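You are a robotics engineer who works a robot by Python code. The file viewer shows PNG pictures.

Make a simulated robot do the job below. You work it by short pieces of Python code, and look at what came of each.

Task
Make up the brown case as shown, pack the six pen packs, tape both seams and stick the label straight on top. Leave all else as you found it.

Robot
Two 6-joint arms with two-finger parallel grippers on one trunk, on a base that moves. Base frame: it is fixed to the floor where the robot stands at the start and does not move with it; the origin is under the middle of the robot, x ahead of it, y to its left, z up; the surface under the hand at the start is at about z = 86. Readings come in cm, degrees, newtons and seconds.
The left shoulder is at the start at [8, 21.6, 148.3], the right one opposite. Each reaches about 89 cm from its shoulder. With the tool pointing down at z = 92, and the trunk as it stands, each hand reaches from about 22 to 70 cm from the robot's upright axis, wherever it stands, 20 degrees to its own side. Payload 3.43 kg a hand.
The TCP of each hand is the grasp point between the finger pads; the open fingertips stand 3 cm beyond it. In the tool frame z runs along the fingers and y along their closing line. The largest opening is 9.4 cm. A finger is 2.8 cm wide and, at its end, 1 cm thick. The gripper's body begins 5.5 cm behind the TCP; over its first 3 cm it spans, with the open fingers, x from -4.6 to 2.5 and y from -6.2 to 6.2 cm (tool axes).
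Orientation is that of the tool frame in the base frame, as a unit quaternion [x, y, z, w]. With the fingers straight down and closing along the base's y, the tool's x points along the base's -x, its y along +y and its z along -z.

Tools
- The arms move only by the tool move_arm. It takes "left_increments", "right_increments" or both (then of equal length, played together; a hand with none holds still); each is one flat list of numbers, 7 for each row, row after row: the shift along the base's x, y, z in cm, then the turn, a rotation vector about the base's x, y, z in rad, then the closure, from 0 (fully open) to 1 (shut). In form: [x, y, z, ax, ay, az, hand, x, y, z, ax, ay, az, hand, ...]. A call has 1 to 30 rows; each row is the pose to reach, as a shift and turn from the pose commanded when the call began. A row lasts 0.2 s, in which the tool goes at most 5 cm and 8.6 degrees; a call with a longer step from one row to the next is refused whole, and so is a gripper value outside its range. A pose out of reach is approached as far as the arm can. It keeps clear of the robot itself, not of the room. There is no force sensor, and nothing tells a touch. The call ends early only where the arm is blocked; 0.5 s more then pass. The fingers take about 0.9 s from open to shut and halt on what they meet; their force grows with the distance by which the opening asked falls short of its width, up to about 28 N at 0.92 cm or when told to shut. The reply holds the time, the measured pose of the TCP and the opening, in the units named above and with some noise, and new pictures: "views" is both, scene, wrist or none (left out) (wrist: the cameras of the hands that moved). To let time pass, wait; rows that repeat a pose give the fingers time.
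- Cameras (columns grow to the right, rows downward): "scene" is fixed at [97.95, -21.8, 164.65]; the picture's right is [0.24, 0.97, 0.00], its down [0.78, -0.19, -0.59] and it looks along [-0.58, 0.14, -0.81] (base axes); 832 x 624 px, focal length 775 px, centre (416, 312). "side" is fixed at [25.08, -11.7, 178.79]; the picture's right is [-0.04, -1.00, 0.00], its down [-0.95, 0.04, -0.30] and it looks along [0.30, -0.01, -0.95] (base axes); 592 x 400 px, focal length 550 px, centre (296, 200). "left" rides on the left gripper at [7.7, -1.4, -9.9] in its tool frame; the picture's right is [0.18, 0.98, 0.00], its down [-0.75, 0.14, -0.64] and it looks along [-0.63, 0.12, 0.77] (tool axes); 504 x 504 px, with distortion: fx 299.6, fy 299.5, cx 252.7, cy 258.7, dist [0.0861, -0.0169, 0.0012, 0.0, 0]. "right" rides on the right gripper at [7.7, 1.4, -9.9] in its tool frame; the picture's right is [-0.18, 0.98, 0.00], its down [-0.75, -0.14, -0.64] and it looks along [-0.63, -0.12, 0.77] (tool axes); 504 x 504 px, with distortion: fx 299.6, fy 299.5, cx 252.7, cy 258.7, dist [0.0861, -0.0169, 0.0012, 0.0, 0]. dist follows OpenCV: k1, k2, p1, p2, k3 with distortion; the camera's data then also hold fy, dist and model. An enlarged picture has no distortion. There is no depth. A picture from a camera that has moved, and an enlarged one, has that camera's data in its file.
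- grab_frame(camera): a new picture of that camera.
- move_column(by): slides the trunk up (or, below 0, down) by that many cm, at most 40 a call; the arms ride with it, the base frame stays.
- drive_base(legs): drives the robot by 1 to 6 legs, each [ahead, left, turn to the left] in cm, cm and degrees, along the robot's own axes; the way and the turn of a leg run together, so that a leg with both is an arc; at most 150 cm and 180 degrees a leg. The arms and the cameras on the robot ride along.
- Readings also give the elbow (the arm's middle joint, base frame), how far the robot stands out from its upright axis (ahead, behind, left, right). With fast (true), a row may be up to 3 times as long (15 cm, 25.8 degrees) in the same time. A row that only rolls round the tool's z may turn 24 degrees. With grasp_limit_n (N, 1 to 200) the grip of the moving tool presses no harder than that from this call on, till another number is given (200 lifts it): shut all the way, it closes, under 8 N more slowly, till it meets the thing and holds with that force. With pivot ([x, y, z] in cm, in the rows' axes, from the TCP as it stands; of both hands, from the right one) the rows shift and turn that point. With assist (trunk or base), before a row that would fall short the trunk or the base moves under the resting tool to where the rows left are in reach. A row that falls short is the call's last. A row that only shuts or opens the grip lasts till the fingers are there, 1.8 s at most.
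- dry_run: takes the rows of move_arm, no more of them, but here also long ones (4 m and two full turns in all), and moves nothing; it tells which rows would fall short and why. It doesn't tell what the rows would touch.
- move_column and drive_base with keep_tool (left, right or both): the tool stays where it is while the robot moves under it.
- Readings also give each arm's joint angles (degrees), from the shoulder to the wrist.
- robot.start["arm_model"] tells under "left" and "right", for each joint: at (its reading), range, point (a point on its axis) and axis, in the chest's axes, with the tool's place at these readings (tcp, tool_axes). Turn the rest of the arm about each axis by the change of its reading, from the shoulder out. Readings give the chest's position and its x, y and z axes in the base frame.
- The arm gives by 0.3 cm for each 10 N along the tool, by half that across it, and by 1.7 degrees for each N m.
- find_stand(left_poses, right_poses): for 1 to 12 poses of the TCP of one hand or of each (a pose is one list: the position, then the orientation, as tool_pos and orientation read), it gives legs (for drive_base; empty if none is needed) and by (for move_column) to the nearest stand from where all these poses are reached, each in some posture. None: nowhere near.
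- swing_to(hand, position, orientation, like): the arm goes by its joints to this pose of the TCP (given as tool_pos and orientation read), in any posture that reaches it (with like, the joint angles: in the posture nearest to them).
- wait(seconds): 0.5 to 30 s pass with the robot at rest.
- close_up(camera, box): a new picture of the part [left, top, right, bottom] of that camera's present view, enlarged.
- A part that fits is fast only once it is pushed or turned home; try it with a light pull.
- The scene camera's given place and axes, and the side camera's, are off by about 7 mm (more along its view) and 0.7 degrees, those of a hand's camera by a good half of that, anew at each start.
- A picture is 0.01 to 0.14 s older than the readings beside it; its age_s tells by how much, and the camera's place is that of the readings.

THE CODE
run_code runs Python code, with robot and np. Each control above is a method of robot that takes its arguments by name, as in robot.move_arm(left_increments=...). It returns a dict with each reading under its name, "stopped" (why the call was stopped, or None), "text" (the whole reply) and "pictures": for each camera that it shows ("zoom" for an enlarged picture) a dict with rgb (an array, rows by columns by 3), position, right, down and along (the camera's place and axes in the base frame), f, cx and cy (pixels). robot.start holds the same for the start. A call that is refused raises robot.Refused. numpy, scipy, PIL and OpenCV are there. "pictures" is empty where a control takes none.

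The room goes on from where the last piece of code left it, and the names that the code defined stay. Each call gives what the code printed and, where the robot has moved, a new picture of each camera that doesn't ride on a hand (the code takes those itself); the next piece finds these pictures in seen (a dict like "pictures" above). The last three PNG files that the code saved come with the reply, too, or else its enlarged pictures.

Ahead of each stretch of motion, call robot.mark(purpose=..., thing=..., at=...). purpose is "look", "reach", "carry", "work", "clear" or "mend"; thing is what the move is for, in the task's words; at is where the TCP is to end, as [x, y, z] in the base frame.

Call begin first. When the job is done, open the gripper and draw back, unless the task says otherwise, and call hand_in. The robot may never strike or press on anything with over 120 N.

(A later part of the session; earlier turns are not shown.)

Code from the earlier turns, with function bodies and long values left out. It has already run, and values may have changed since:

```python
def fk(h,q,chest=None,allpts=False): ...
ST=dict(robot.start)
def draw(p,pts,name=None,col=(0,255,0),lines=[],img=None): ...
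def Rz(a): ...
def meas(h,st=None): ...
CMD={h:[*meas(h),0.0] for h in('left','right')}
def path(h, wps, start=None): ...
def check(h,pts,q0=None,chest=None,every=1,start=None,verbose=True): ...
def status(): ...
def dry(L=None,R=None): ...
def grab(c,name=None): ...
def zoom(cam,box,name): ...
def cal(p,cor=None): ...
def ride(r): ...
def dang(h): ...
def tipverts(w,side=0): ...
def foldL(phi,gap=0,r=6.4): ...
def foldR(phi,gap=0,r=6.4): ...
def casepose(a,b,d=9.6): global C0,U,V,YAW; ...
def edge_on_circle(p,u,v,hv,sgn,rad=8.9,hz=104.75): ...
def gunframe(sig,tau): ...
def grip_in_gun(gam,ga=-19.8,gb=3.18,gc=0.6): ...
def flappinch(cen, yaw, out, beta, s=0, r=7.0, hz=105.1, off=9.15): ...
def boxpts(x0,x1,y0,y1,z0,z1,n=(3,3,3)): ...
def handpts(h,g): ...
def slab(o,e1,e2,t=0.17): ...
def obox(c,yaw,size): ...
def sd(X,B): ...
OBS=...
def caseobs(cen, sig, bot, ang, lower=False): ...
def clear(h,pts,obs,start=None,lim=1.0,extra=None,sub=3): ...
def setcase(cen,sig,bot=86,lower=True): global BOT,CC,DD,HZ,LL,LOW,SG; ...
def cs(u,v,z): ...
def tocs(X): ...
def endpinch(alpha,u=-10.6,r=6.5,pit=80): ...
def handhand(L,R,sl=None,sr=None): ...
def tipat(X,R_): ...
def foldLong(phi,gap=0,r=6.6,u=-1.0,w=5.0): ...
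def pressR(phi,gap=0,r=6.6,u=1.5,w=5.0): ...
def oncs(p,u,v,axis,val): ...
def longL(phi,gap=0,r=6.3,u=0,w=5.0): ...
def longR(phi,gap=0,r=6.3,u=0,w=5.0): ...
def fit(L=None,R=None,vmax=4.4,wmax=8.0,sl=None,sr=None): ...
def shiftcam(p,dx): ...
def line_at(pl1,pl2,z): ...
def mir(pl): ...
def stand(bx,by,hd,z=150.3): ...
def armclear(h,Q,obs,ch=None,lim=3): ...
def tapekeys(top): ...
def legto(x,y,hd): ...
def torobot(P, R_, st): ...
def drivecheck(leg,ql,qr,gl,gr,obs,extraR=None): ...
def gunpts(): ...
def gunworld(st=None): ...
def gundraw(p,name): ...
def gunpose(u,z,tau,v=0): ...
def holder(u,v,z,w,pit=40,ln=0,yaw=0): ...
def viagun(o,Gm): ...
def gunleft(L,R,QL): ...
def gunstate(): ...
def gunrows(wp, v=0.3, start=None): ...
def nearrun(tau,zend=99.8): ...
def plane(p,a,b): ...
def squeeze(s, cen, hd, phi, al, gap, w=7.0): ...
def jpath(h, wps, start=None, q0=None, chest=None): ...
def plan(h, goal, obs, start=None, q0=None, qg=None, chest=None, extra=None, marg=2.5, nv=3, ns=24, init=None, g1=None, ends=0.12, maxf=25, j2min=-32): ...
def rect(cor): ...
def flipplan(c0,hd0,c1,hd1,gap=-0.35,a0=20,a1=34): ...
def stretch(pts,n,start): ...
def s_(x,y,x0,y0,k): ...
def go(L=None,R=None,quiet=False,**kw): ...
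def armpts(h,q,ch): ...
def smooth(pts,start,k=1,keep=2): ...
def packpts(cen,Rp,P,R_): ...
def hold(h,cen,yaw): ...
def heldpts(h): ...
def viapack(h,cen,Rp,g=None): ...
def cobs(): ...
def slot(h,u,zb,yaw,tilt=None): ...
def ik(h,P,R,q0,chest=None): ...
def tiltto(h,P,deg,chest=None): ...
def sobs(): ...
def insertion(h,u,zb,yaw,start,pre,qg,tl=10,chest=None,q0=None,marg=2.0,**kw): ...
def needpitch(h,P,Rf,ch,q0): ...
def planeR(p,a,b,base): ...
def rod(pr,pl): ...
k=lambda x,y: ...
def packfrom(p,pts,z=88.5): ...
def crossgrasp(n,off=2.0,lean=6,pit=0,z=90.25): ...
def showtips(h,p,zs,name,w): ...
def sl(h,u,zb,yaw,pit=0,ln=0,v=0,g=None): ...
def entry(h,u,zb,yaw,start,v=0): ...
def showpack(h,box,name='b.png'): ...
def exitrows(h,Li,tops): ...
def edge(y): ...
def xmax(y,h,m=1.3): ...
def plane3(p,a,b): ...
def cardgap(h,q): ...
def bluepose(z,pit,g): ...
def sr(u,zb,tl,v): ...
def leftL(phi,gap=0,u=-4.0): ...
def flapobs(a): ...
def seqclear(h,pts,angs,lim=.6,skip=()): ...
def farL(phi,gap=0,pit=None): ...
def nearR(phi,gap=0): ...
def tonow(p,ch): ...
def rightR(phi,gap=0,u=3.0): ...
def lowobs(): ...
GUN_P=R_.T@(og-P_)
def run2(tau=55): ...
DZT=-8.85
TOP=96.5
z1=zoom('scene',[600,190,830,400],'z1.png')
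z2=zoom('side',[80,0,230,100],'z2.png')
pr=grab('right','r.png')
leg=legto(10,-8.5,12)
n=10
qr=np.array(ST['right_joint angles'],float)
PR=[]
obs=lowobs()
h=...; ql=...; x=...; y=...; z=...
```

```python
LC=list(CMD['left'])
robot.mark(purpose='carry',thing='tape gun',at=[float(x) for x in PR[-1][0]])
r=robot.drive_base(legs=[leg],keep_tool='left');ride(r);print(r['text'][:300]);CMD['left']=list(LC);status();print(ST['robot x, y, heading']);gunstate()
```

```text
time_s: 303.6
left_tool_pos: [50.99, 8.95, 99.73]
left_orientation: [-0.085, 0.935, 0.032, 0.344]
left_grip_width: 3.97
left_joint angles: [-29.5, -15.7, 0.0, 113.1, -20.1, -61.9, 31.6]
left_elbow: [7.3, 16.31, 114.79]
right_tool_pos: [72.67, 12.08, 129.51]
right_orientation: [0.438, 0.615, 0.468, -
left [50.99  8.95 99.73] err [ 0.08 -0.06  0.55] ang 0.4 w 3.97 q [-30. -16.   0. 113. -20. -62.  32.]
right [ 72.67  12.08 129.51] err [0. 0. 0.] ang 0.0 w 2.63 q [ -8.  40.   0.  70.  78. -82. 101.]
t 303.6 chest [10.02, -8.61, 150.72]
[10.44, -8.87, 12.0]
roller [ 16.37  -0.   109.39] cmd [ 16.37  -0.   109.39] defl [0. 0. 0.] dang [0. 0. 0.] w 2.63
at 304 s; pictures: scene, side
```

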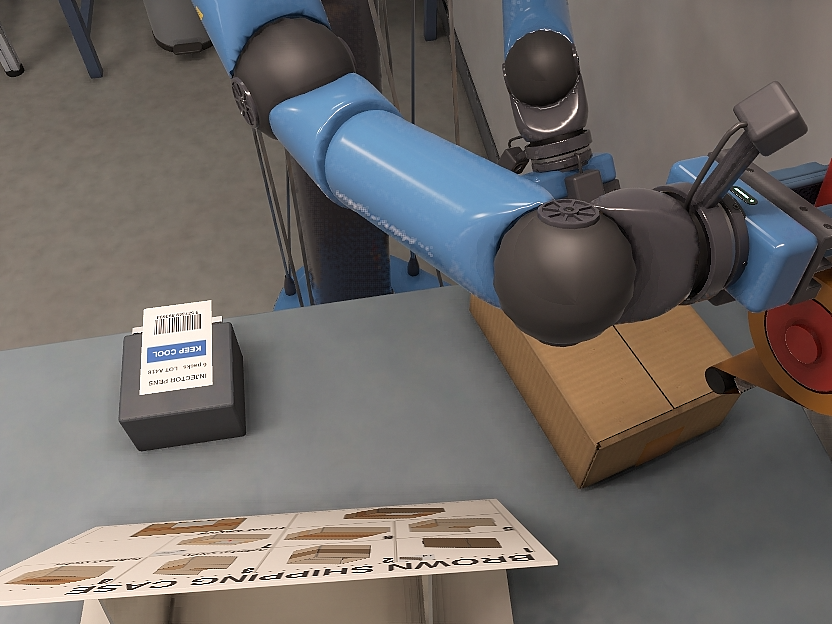

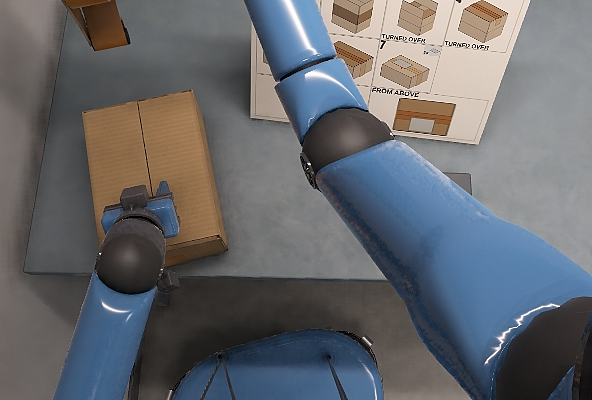

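```python
r=robot.move_column(by=-8.9,keep_tool='left');ride(r);print(r['text']);CMD['left']=list(LC);status();gunstate()
z1=zoom('side',[60,0,260,280],'z1.png')
```

```text
time_s: 305.7
left_tool_pos: [51.06, 9.01, 99.92]
left_orientation: [-0.084, 0.934, 0.03, 0.347]
left_grip_width: 3.98
left_joint angles: [-29.6, -13.4, 0.0, 127.9, -18.1, -77.9, 25.8]
left_elbow: [8.94, 15.63, 105.86]
right_tool_pos: [72.6, 12.13, 120.69]
right_orientation: [0.438, 0.616, 0.468, -0.457]
right_grip_width: 2.63
right_joint angles: [-8.4, 39.5, 0.0, 70.5, 78.3, -82.1, 101.4]
right_elbow: [46.69, -18.97, 115.91]
trunk travel left (down, up): [-75.0, 9.0]
robot x, y, heading: [10.42, -8.85, 12.0]
stands out: [70.3, 38.5, 32.7, 35.5]
chest position: [9.96, -8.52, 141.76]
chest axes: [[0.9778, 0.2096, 0.0001], [-0.2096, 0.9778, 0.0], [-0.0001, -0.0001, 1.0]]
left [51.06  9.01 99.92] err [ 0.15 -0.    0.74] ang 0.8 w 3.98 q [-30. -13.   0. 128. -18. -78.  26.]
right [ 72.6   12.13 120.69] err [0. 0. 0.] ang 0.0 w 2.63 q [ -8.  40.   0.  70.  78. -82. 101.]
t 305.7 chest [9.96, -8.52, 141.76]
roller [ 16.37  -0.   100.56] cmd [ 16.37  -0.   100.56] defl [0. 0. 0.] dang [0. 0. 0.] w 2.63
at 306 s; pictures: scene, side, z1.png
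```

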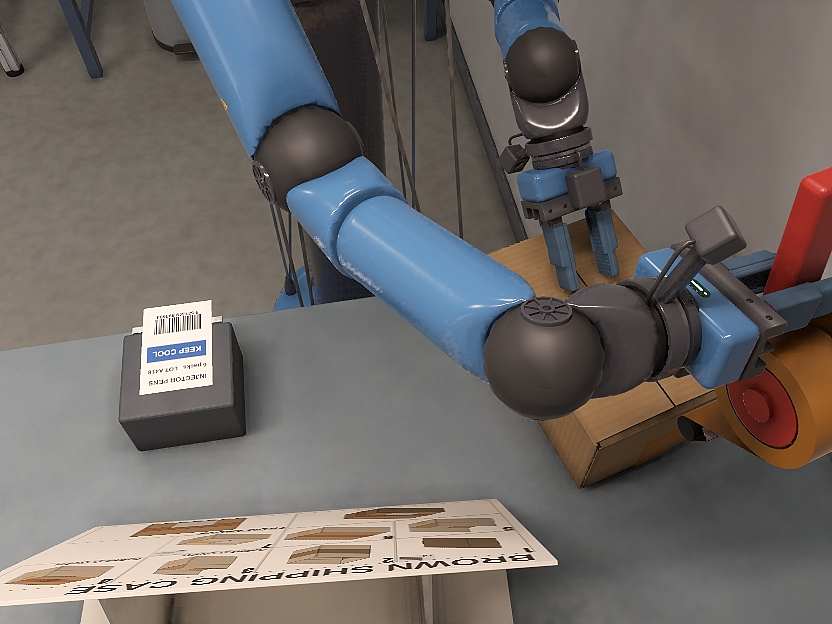

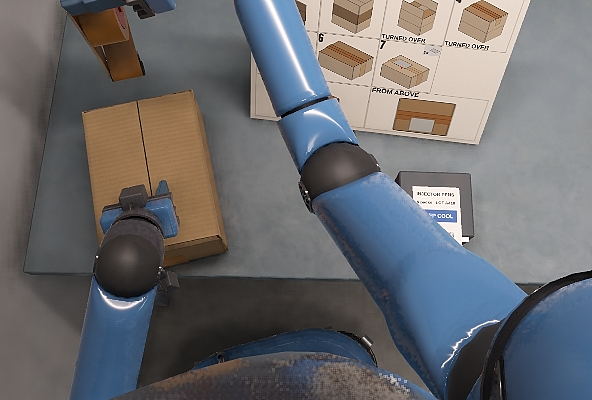

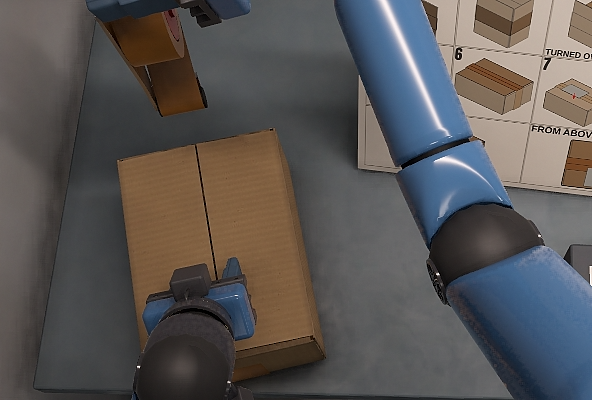

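```python
R1=gunrows([(16.37,100.56,10,0),(15.8,96,9,2),(15.2,91.5,7,2),(14.9,90.5,6,1)],v=.2)
R2=gunrows([(14.9,90.5,6,0),(13.4,90.5,2,3)],v=.2)
R3=gunrows([(13.4,90.5,2,0),(13.4,105.0+DZT,1,6),(13.35,105.7+DZT,1,1),(13.15,106.2+DZT,2,1),(12.7,106.35+DZT,4,1),(11.5,106.35+DZT,8,2),(2.5,106.35+DZT,13,7)],v=.2)
RR=R1+R2+R3
Q=check('right',RR);dry(R=RR[:30])
clear('right',RR,OBS,extra=gunpts(),lim=2.5)
armclear('right',Q,lowobs(),lim=4)
print(Q[[4,7,13,18,-1]].round())
print(OBS.keys())
for i in (4,7):
    p=fk('right',Q[i],None,True)[2];print(p[3].round(1),p[4].round(1),p[5].round(1),RR[i][0].round(1))
```

```text
right n 26 step 2.3 2.0 bad [] 
  min [-12.  15.   0.  54.  75. -82.  88.] max [ -8.  40.   0. 105.  81. -79. 109.] end [-12.  15.   0. 105.  75. -81. 109.]
every row is in reach
   right clear
   arm right {('fore', 'card'): {4: 3.9, 5: 3.9, 6: 3.9, 7: 3.8}}
[[ -9.  38.   0.  54.  81. -79.  88.]
 [ -8.  39.   0.  54.  81. -80.  92.]
 [ -8.  40.   0.  62.  80. -82. 102.]
 [ -9.  32.   0.  79.  78. -82. 104.]
 [-12.  15.   0. 105.  75. -81. 109.]]
dict_keys(['table', 'card', 'disp', 'wall', 'back', 'label', 'strut'])
[ 46.1 -19.  115.7] [ 55.7 -15.4 112.5] [ 75.9  -7.8 113.5] [ 72.5  12.2 110.6]
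[ 46.2 -19.  115.8] [ 55.8 -15.3 112.5] [ 76.   -7.7 113.4] [ 72.4  12.2 110.5]
at 306 s; pictures: scene, side
```

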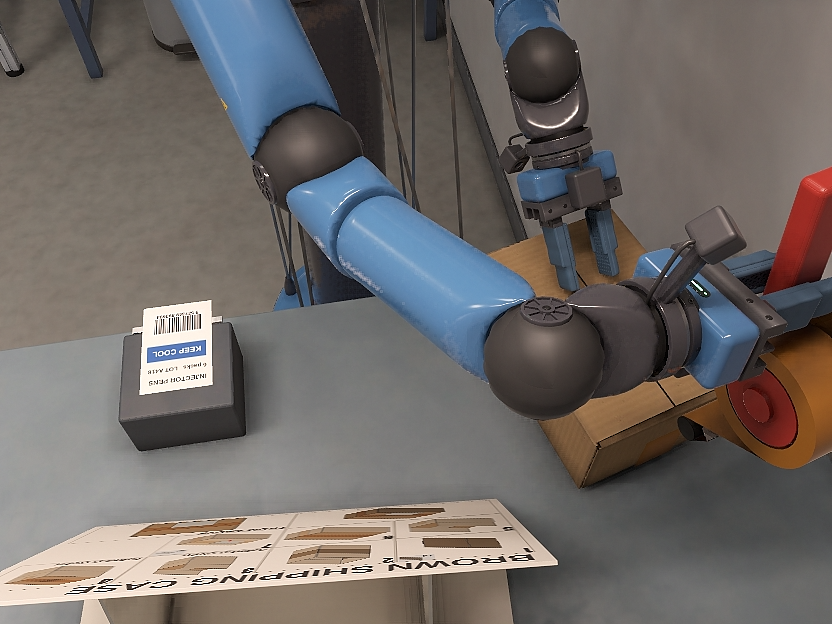

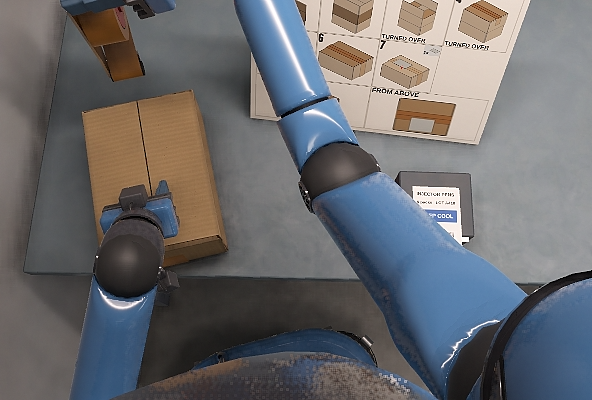

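```python
CMD['left']=[*meas('left'),LC[2]]
L=path('left',[(CMD['left'][0]+[0,0,-.6],CMD['left'][1],LC[2],3)])
R1=gunrows([(16.37,100.56,10,0),(16.0,96,9,2),(15.5,91.6,7,2),(15.2,90.5,6,1)],v=.2)
robot.mark(purpose='carry',thing='tape gun',at=[float(x) for x in R1[-1][0]])
go(L,R1);gunstate()
z1=zoom('scene',[560,330,800,510],'z1.png');gundraw(z1,'z1d.png')
z2=zoom('side',[60,20,230,135],'z2.png');gundraw(z2,'z2d.png')
```

```text
left [50.98  8.89 99.64] err [-0.08 -0.12  0.32] ang 0.5 w 3.97 q [-30. -14.   0. 127. -18. -76.  26.]
right [ 72.76  12.12 110.48] err [-0.07 -0.18 -0.13] ang 0.2 w 2.63 q [ -8.  39.   0.  53.  82. -80.  87.]
t 307.2 chest [9.93, -8.54, 141.76]
roller [15.05  0.08 90.38] cmd [15.2  0.2 90.5] defl [-0.15 -0.12 -0.12] dang [0.09 0.14 0.01] w 2.63
at 307 s; pictures: scene, side, z1d.png, z2.png, z2d.png
```

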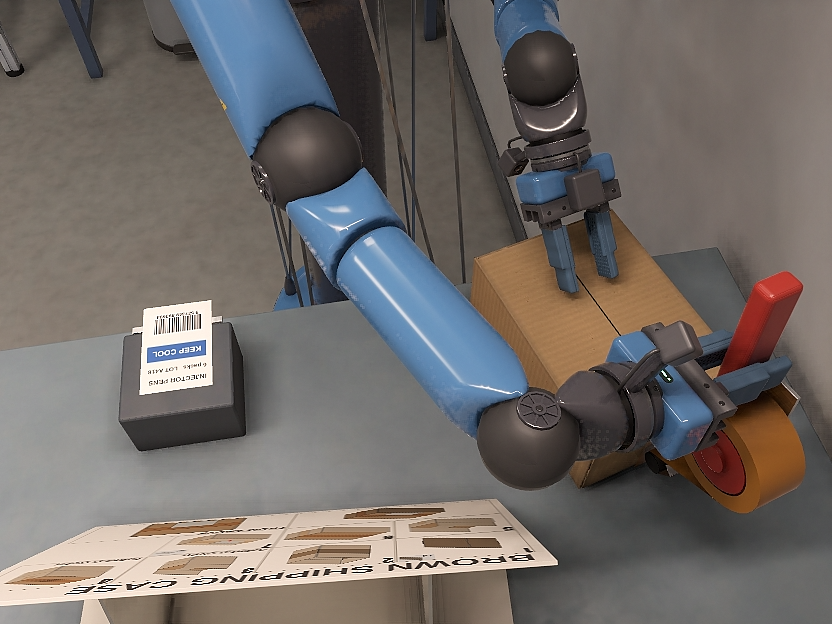

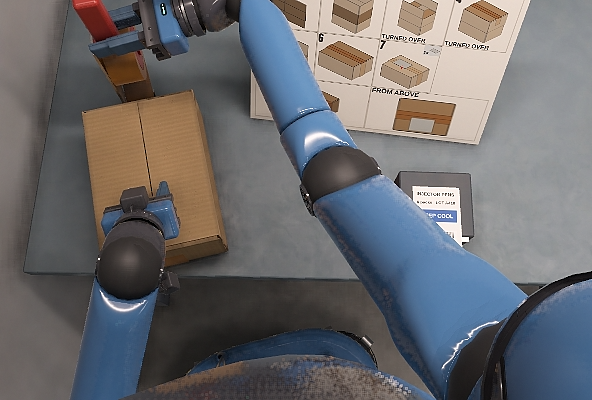

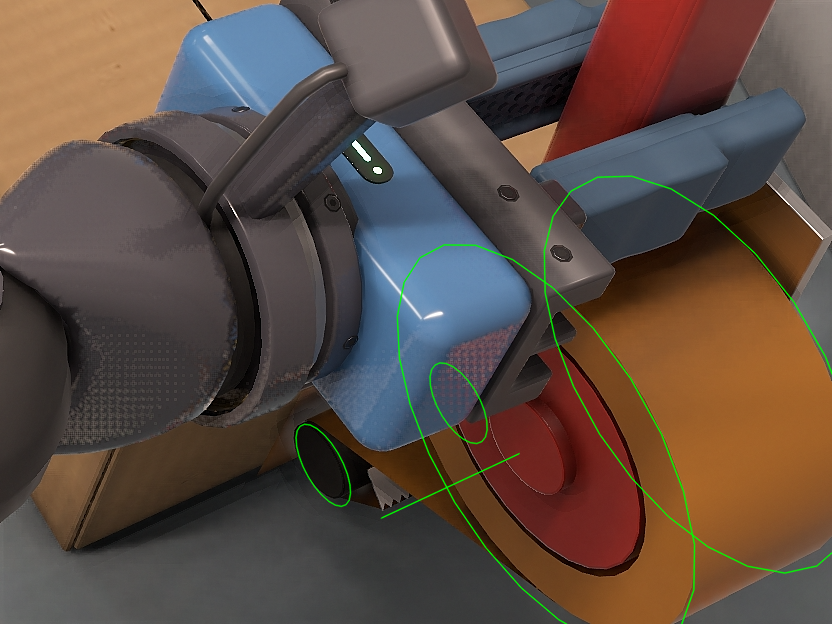

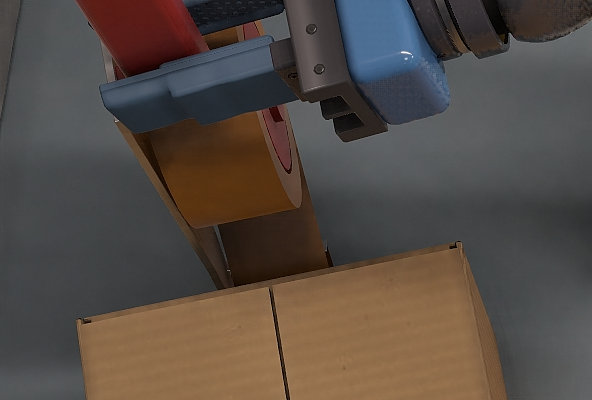

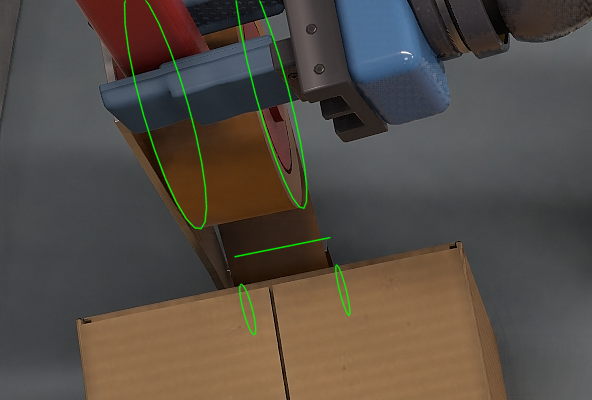

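```python
R2=gunrows([(15.2,90.5,6,0),(13.4,90.6,1,3)],v=.2)
robot.mark(purpose='work',thing='tape the top seam',at=[float(x) for x in R2[-1][0]])
go(None,R2);gunstate()
z1=zoom('scene',[560,380,740,515],'z1.png')
z2=zoom('side',[60,20,230,135],'z2.png')
```

```text
left [50.99  8.89 99.64] err [-0.07 -0.12  0.32] ang 0.4 w 3.97 q [-30. -14.   0. 127. -18. -77.  26.]
right [ 73.1   12.19 110.59] err [ 0.32 -0.1   0.05] ang 2.0 w 2.64 q [ -8.  39.   0.  53.  81. -80.  90.]
t 308.1 chest [10.0, -8.53, 141.76]
roller [14.39  0.03 90.56] cmd [13.4  0.2 90.6] defl [ 0.99 -0.17 -0.04] dang [ 0.29 -1.97 -0.21] w 2.64
at 308 s; pictures: scene, side, z1.png, z2.png
```

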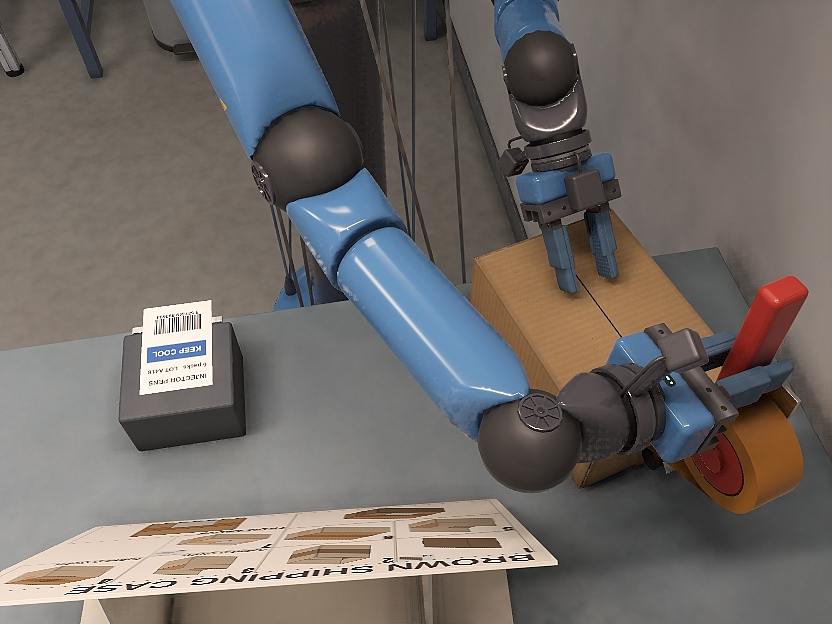

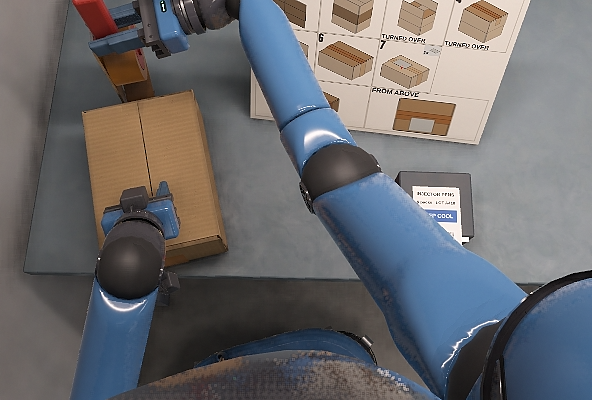

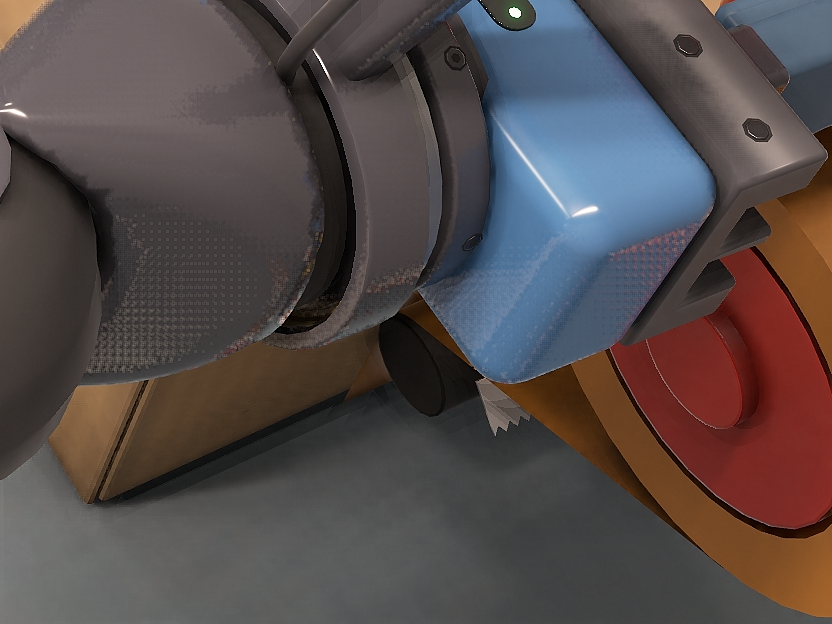

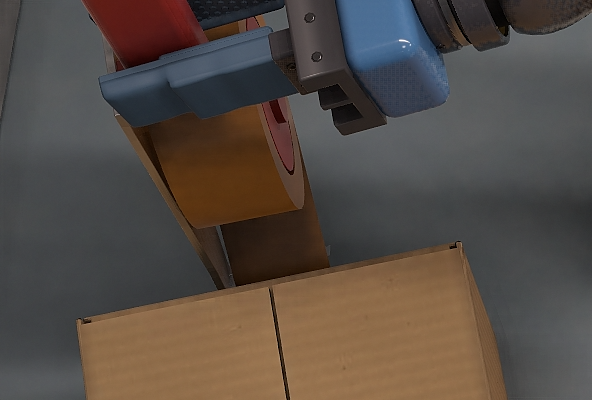

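```python
R3=gunrows([(13.4,90.6,1,0),(13.4,105.0+DZT,1,6),(13.35,105.7+DZT,1,1),(13.15,106.2+DZT,2,1),(12.7,106.35+DZT,4,1),(11.5,106.35+DZT,8,2),(3.0,106.35+DZT,13,7)],v=.3)
Q=check('right',R3);dry(R=R3)
ql=np.array(ST['left_joint angles'],float)
gunleft([CMD['left']],R3,[ql])
print(tocs(CMD['left'][0]))
```

```text
right n 18 step 1.5 2.0 bad [] 
  min [-12.  16.   0.  54.  75. -82.  94.] max [ -9.  40.   0. 104.  81. -80. 109.] end [-12.  16.   0. 104.  75. -81. 109.]
every row is in reach
   gun-lefthand [16.2 15.8 15.6 15.3 15.2 15.  14.9 14.7 14.2 13.6 13.  11.8 10.6  9.4  8.2  7.   5.8  4.6] 
   gun-leftarm [26. 26. 26. 26. 26. 27. 27. 26. 25. 24. 22. 21. 19. 18. 17. 15. 14. 12.]
[-5.85  0.32 99.32]
at 308 s; pictures: scene, side
```

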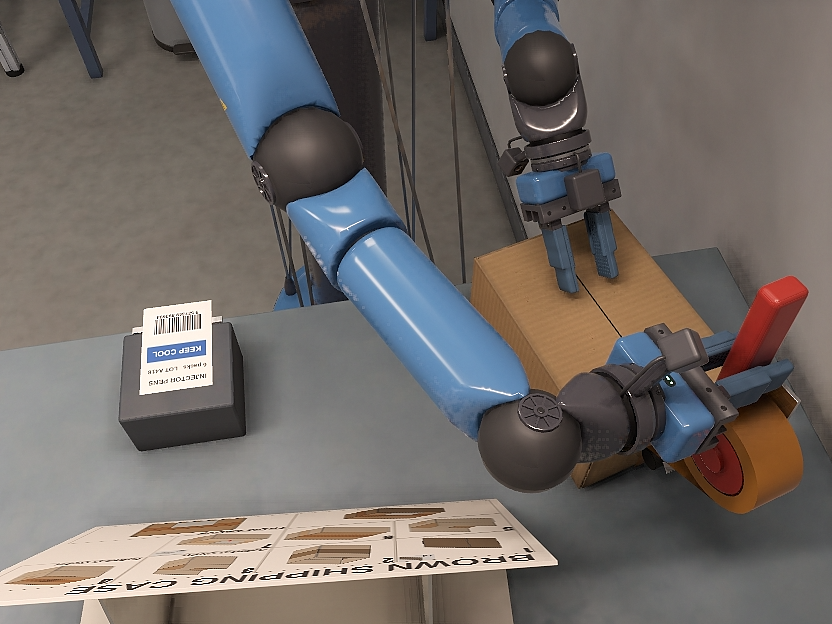

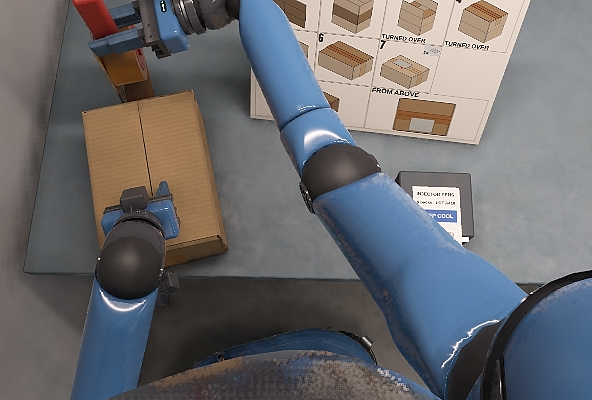

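```python
robot.mark(purpose='work',thing='tape the top seam',at=[float(x) for x in R3[-1][0]])
go(None,R3);gunstate()
z1=zoom('scene',[540,300,780,500],'z1.png')
z2=zoom('side',[50,40,260,240],'z2.png')
pl=grab('left','l.png')
```

```text
left [50.97  8.89 99.64] err [-0.09 -0.12  0.32] ang 0.5 w 3.97 q [-30. -14.   0. 127. -19. -76.  26.]
right [ 58.33   9.68 117.73] err [-0.07 -0.05  0.16] ang 0.9 w 2.63 q [-12.  16.   0. 104.  75. -80. 108.]
t 312.1 chest [9.99, -8.62, 141.81]
roller [ 3.21  0.33 97.68] cmd [ 3.   0.3 97.5] defl [0.21 0.03 0.18] dang [ 0.34 -0.78  0.02] w 2.63
at 312 s; pictures: scene, side, z1.png, z2.png, l.png
```

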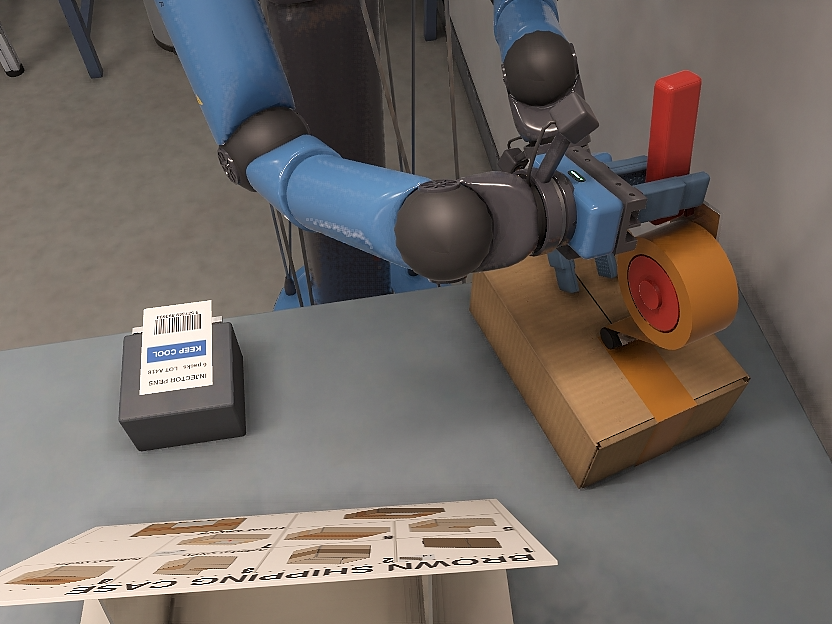

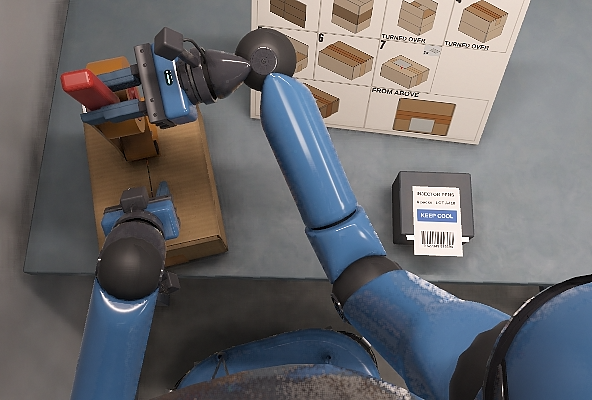

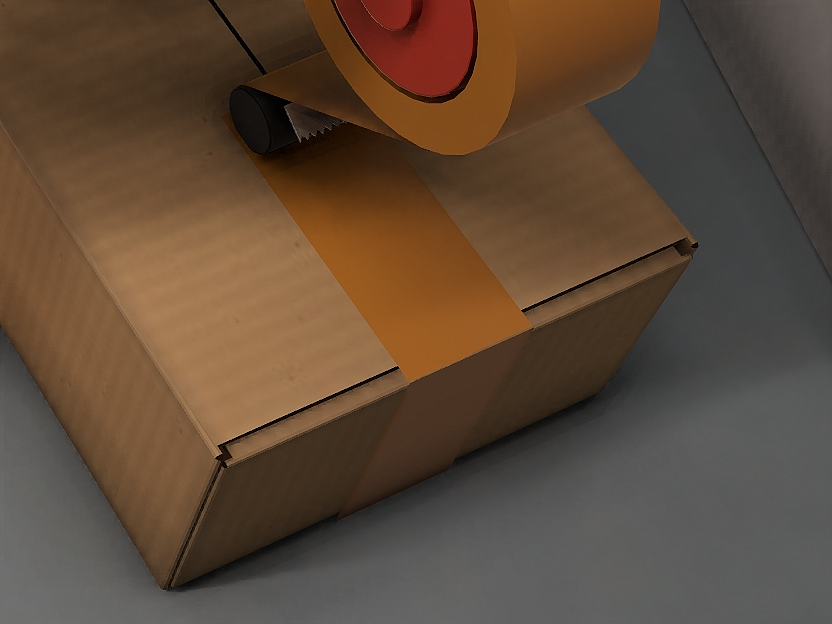

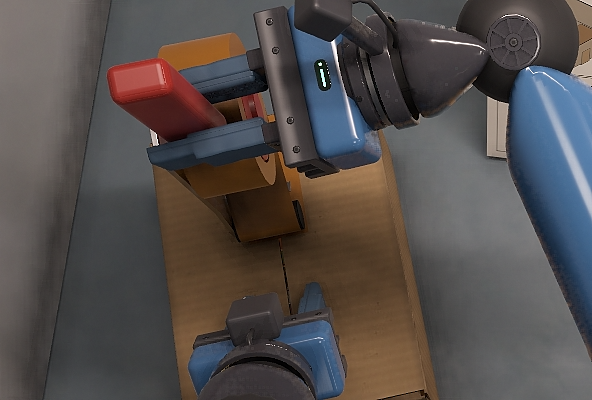

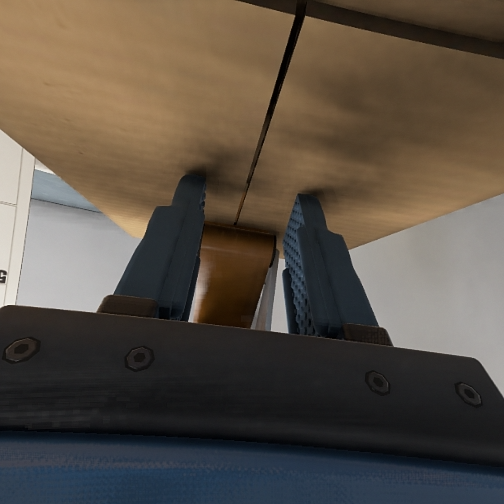

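```python
L=path('left',[(*holder(-4.4,.3,TOP+1.3,3.6,40,3),2),(*holder(-3,6.6,TOP+1.3,.4,35,31),5),(*holder(-2.5,7,TOP-.55,.3,35,33),3)])
QL=check('left',L);dry(L)
gunleft(L,[CMD['right']],QL)
clear('left',L,OBS,lim=2.5);armclear('left',QL,lowobs(),lim=3)
R4=gunrows([(3.0,106.35+DZT,13,0),(-11.0,106.1+DZT,42,10)],v=.3)
R5=gunrows([(-11.0,106.1+DZT,42,0),(-12.8,106.35+DZT,48,2),(-13.8,106.25+DZT,52,1),(-14.6,105.8+DZT,55,1),(-14.95,105.0+DZT,57,1),(-14.6,104.3+DZT,57,1),(-13.7,103.7+DZT,57,2),(-13.7,99.6+DZT,56,4)],v=.3)
R6=gunrows([(-13.7,99.6+DZT,56,0),(-13.65,99.55+DZT,42,3),(-14.05,99.5+DZT,31,3)],v=.3)
RR=R4+R5+R6
QR=check('right',RR);dry(R=RR[:30])
gunleft([L[-1]],RR,[QL[-1]])
clear('right',RR,lowobs(),extra=gunpts(),lim=1.5);armclear('right',QR,lowobs(),lim=3)
print(QR[::3].round())
```

```text
left n 10 step 2.6 5.7 bad [] 
  min [-31. -13.   0. 119. -17. -87. -18.] max [ 11.  -8.   0. 130.  40. -77.  26.] end [ 11.  -8.   0. 119.  40. -86. -18.]
every row is in reach
   gun-lefthand [4.4 4.4 4.2 3.7 3.6 4.  4.4 4.3 4.  3.7] 
   gun-leftarm [11. 11. 11. 11. 12. 13. 15. 15. 15. 16.]
   left clear
   arm left clear
right n 28 step 2.4 4.7 bad [] 
  min [-49. -37.   0. 109.  67. -80.  39.] max [-13.  12.   0. 138.  83. -34. 107.] end [-29. -24.   0. 129.  72. -59.  81.]
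right hand would fall short: row 6, 7, 8, 9, 10, 11, 12, 13, 14, 15, 16, 17, 18, 19, 20, 21, 22, 23, 24, 25, 26, 27, 28 (row 6: the arm would meet the other arm; short by 1.6 cm and 2.0 degrees; the last pose is in reach with the trunk moved by 5.0 cm; with assist the robot looks for a place from which the rows are in reach)
   gun-lefthand [2.8 2.4 2.4 2.2 2.3 2.6 3.1 3.8 4.  4.1 4.5 5.2 5.9 6.6 7.  6.6 6.3 6.  5.8 5.8 5.8 5.9 5.3 4.7 4.2 4.1 4.  4. ] 
   gun-leftarm [14. 13. 12. 12. 11. 11. 10. 10.  9.  9.  8.  8.  7.  6.  6.  7.  7.  7.  7.  7.  7.  7.  7.  8.  8.  8.  8.  8.]
   right ('roller', 'case') {0: -0.4, 1: -0.4, 2: -0.5, 3: -0.5, 4: -0.5, 5: -0.5, 6: -0.6, 7: -0.6, 8: -0.6, 9: -0.6, 10: -0.6, 11: -0.5, 12: -0.4, 13: -0.1, 14: 0.1, 15: -0.0, 16: -0.5, 17: -0.9, 18: -0.9, 19: -0.9, 20: -0.9, 21: -0.9, 22: -1.0, 23: -1.0, 24: -1.0, 25: -1.0, 26: -0.8, 27: -0.7}
   right ('plate', 'case') {0: 0.9, 1: 0.9, 2: 0.8, 3: 0.8, 4: 0.8, 5: 0.7, 6: 0.7, 7: 0.7, 8: 0.7, 9: 0.7, 10: 0.7, 11: 0.8, 12: 0.8, 13: 1.0, 14: 1.4, 15: 1.2, 16: 0.8, 17: 0.3, 18: 0.3, 19: 0.3, 20: 0.3, 21: 0.3, 22: 0.3, 23: 0.3, 24: 0.3, 25: 0.3, 26: 0.5, 27: 0.6}
   right ('blade', 'case') {16: 1.2, 17: 0.9, 18: -0.1, 19: -0.3, 20: -0.3, 21: -0.3, 22: -0.5, 23: -0.7, 24: -0.9, 25: -1.0, 26: -1.0, 27: -1.0}
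   right ('roll', 'case') {23: 1.2, 24: 0.9, 25: 0.8, 26: 0.7, 27: 0.7}
   arm right clear
[[-13.  12.   0. 109.  74. -80. 107.]
 [-16.   1.   0. 121.  72. -76. 101.]
 [-22. -11.   0. 131.  69. -70.  91.]
 [-30. -23.   0. 137.  67. -60.  79.]
 [-42. -33.   0. 138.  67. -44.  64.]
 [-48. -36.   0. 133.  73. -35.  51.]
 [-45. -35.   0. 130.  77. -38.  46.]
 [-44. -34.   0. 124.  83. -37.  39.]
 [-34. -29.   0. 128.  75. -51.  64.]
 [-29. -24.   0. 129.  72. -59.  81.]]
at 312 s; pictures: scene, side
```

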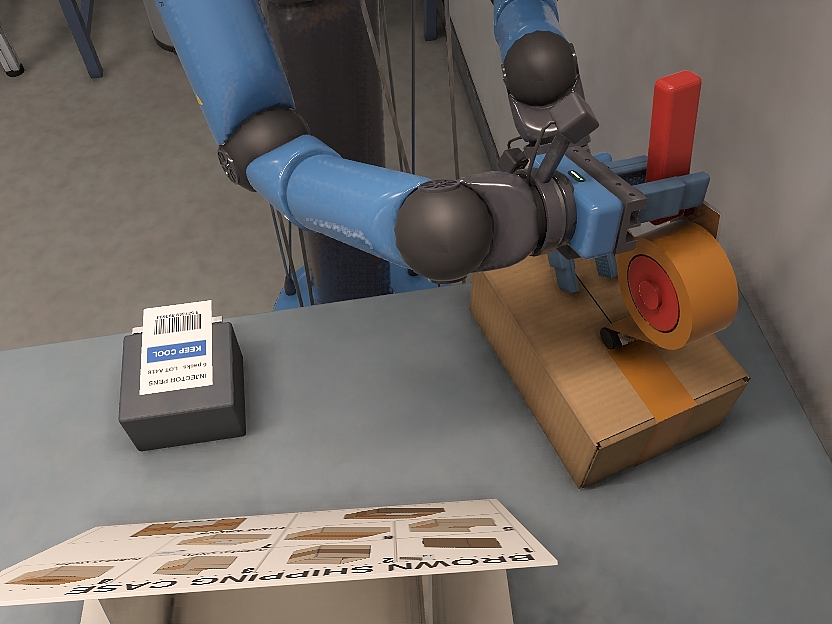

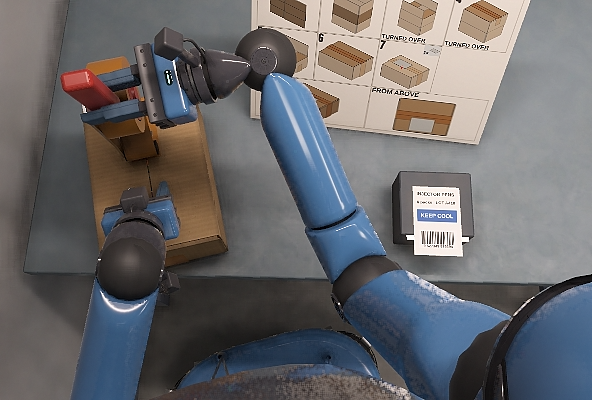

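```python
R5=gunrows([(-11.0,106.1+DZT,42,0),(-12.8,106.35+DZT,48,2),(-13.8,106.25+DZT,52,1),(-14.6,105.8+DZT,55,1),(-14.95,105.0+DZT,57,1),(-14.6,104.3+DZT,57,1),(-13.8,103.6+DZT,57,2),(-13.8,99.8+DZT,56,4)],v=.3)
R6=gunrows([(-13.8,99.8+DZT,56,0),(-13.75,99.75+DZT,42,3),(-14.15,99.7+DZT,31,3)],v=.3)
RR=R4+R5+R6
LL_=[L[6],L[-1]]+[L[-1]]*28;RD=[CMD['right']]*2+RR
dry(LL_,RD)
```

```text
every row is in reach
at 312 s; pictures: scene, side
```

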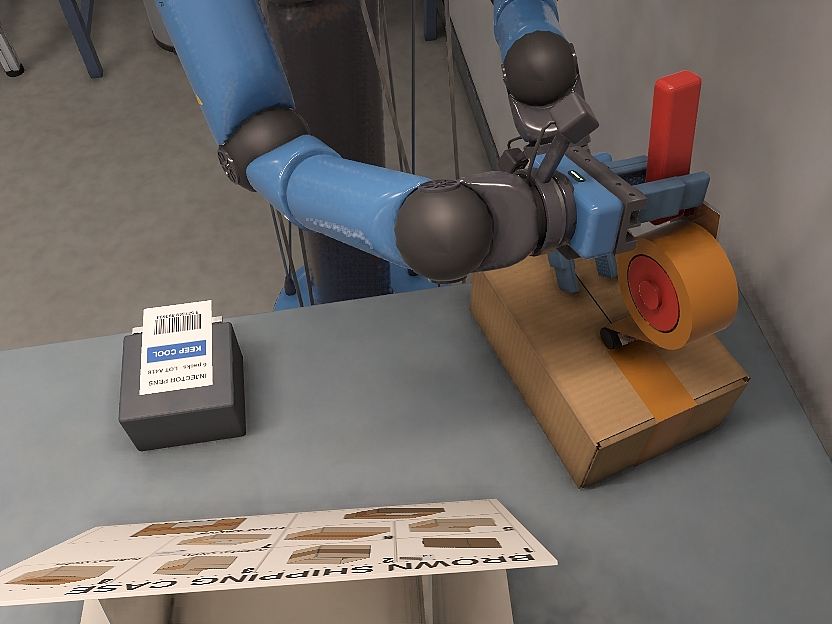

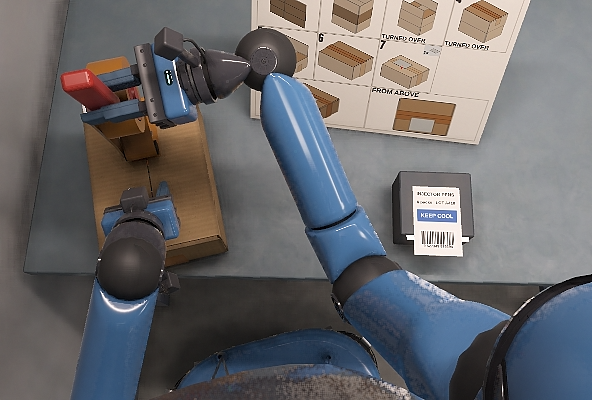

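```python
robot.mark(purpose='work',thing='hold the case for taping',at=[float(x) for x in L[-1][0]])
go(L);gunstate()
z2=zoom('side',[50,80,260,280],'z2.png');pl=grab('left','l.png')
```

```text
left [52.08 16.85 99.56] err [-0.23  0.05  0.33] ang 0.5 w 0.21 q [ 11.  -8.   0. 119.  40. -86. -18.]
right [ 58.19   9.75 117.85] err [-0.21  0.02  0.28] ang 0.7 w 2.63 q [-12.  16.   0. 104.  76. -80. 108.]
t 314.5 chest [9.66, -8.57, 141.89]
roller [ 3.04  0.43 97.8 ] cmd [ 3.   0.3 97.5] defl [0.04 0.13 0.3 ] dang [ 0.34 -0.65  0.01] w 2.63
at 315 s; pictures: scene, side, z2.png, l.png
```

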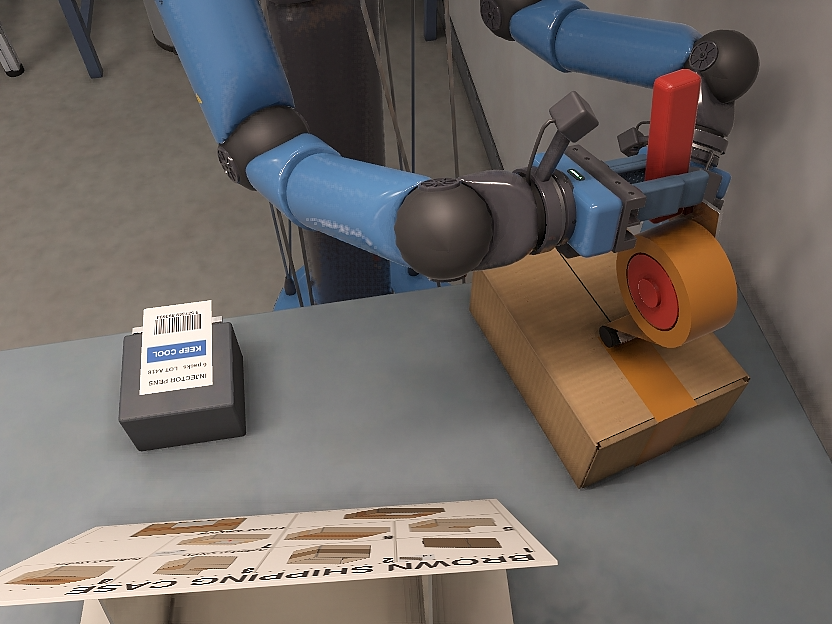

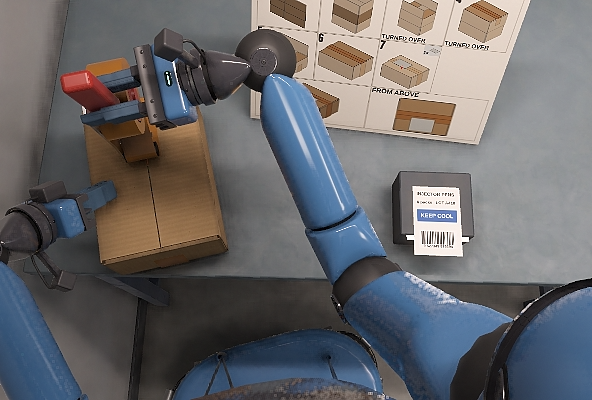

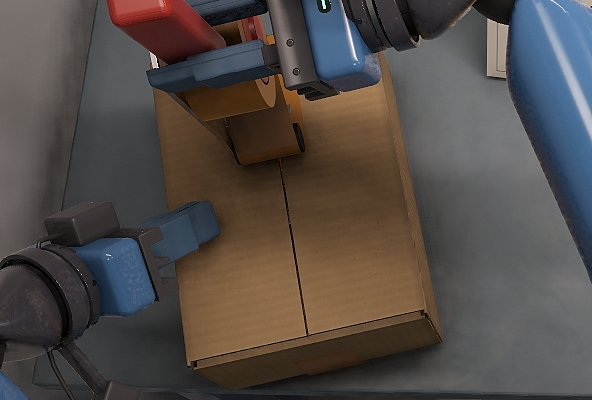

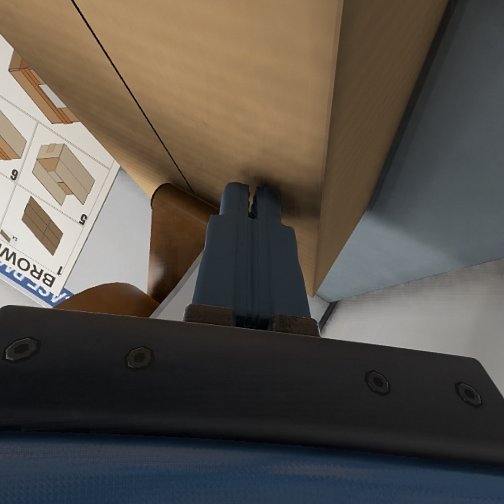

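```python
z3=zoom('side',[90,215,240,285],'z3.png')
ln=[]
for zz in (96.2,86):
    q=[cs(-13.2,-9.2,zz),cs(-13.2,9.2,zz)];ln.append(q)
ln.append((cs(-12.55,-9.2,96.5),cs(-12.55,9.2,96.5)));ln.append((cs(-12.55,.15,96.5),cs(0,.15,96.5)))
draw(cal(z3),[],'z3d.png',lines=ln)
```

```text
at 315 s; pictures: z3.png, z3d.png
```

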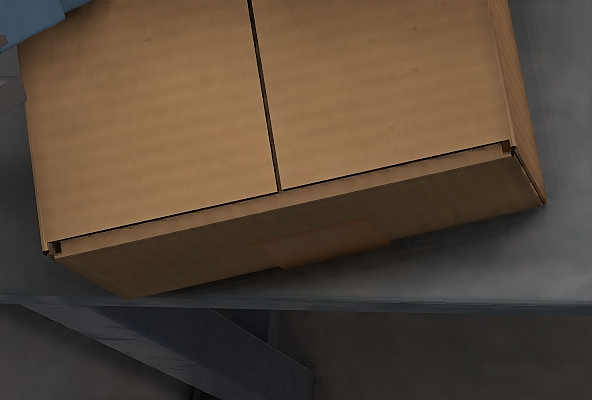

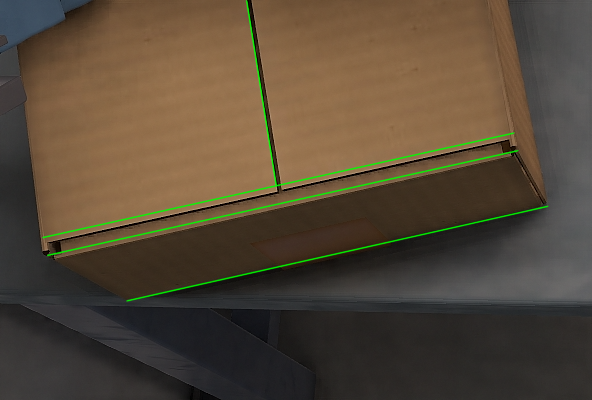

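```python
RA=R4+R5[:8]
robot.mark(purpose='work',thing='tape the top seam',at=[float(x) for x in RA[-1][0]])
go(None,RA);gunstate()
z2=zoom('side',[50,80,290,300],'z2.png');z1=zoom('scene',[440,170,780,500],'z1.png')
```

```text
left [52.14 16.8  99.52] err [-0.17 -0.    0.29] ang 0.4 w 0.21 q [ 11.  -8.   0. 119.  40. -85. -18.]
right [ 28.37   4.03 108.  ] err [-0.21 -0.19 -0.15] ang 1.3 w 2.64 q [-45. -36.   0. 131.  75. -38.  49.]
t 318.6 chest [9.86, -8.48, 141.84]
roller [-14.35   0.16  94.26] cmd [-13.8    0.3   94.75] defl [-0.55 -0.14 -0.49] dang [-0.16  1.29 -0.04] w 2.64
at 319 s; pictures: scene, side, z2.png, z1.png
```

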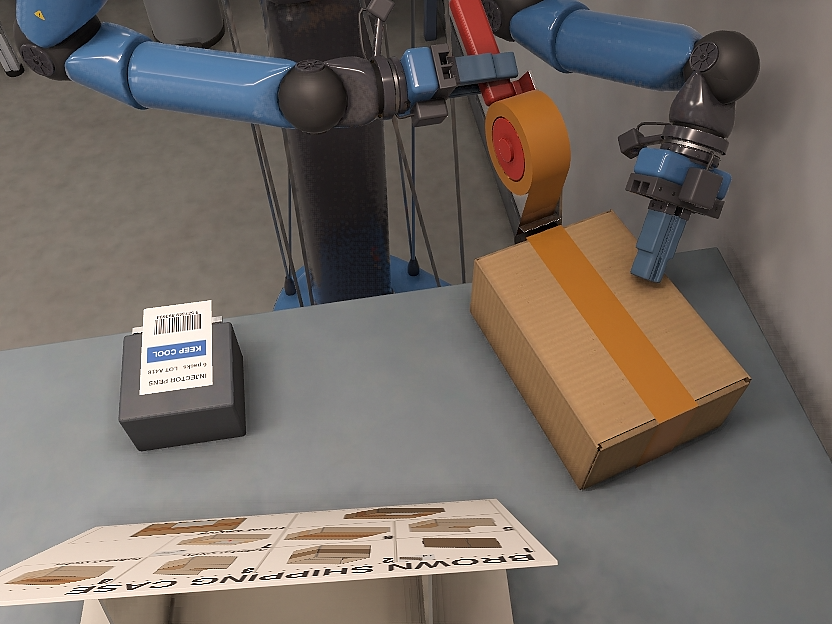

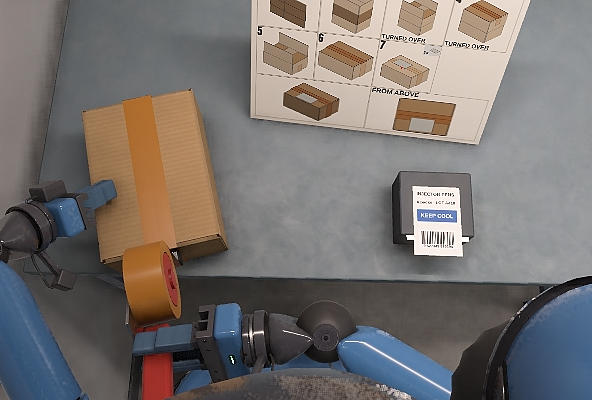

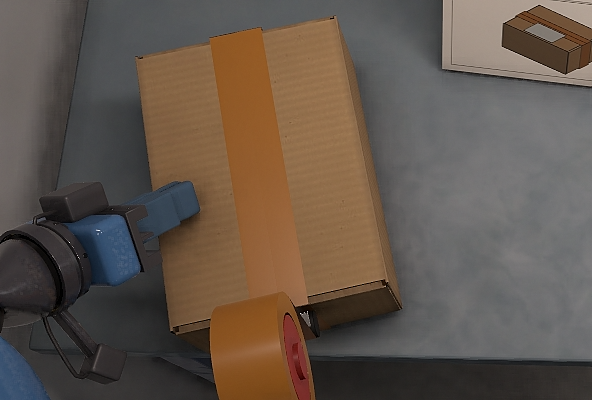

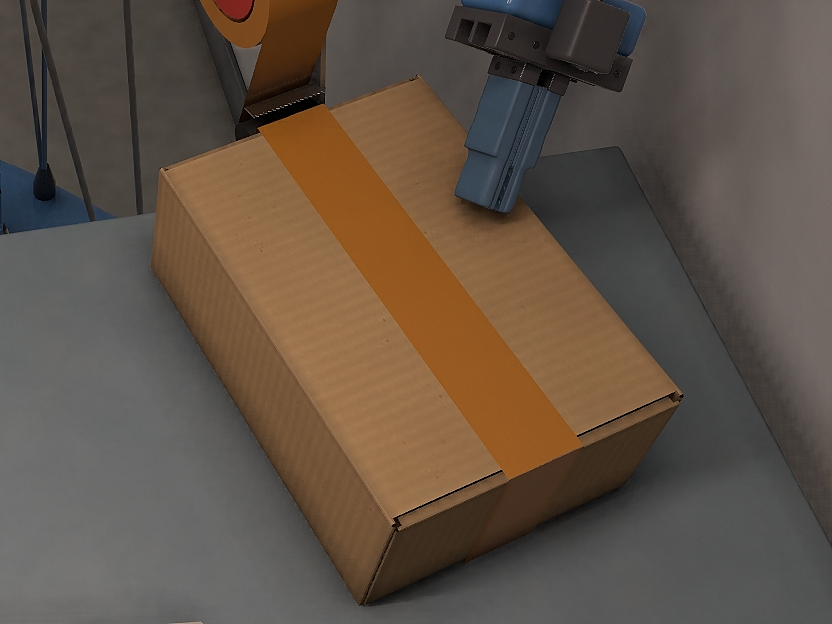

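```python
RB=gunrows([(-13.8,94.75,57,0),(-13.75,91.15,56,4),(-13.75,91.05,42,3),(-14.15,90.95,31,3)],v=.3)
dry(R=RB)
robot.mark(purpose='work',thing='tape the top seam',at=[float(x) for x in RB[-1][0]])
go(None,RB);gunstate()
z2=zoom('side',[80,190,250,310],'z2.png');z1=zoom('scene',[440,130,660,300],'z1.png')
```

```text
every row is in reach
left [52.29 16.68 99.49] err [-0.02 -0.12  0.26] ang 0.8 w 0.25 q [ 11.  -8.   0. 119.  40. -85. -18.]
right [ 35.12   5.42 109.66] err [-0.39 -0.08  0.08] ang 1.1 w 2.65 q [-29. -24.   0. 130.  72. -60.  82.]
t 321.0 chest [9.77, -8.53, 141.8]
roller [-14.89   0.35  90.9 ] cmd [-14.15   0.3   90.95] defl [-0.74  0.05 -0.05] dang [-0.09  1.04  0.17] w 2.65
at 321 s; pictures: scene, side, z2.png, z1.png
```

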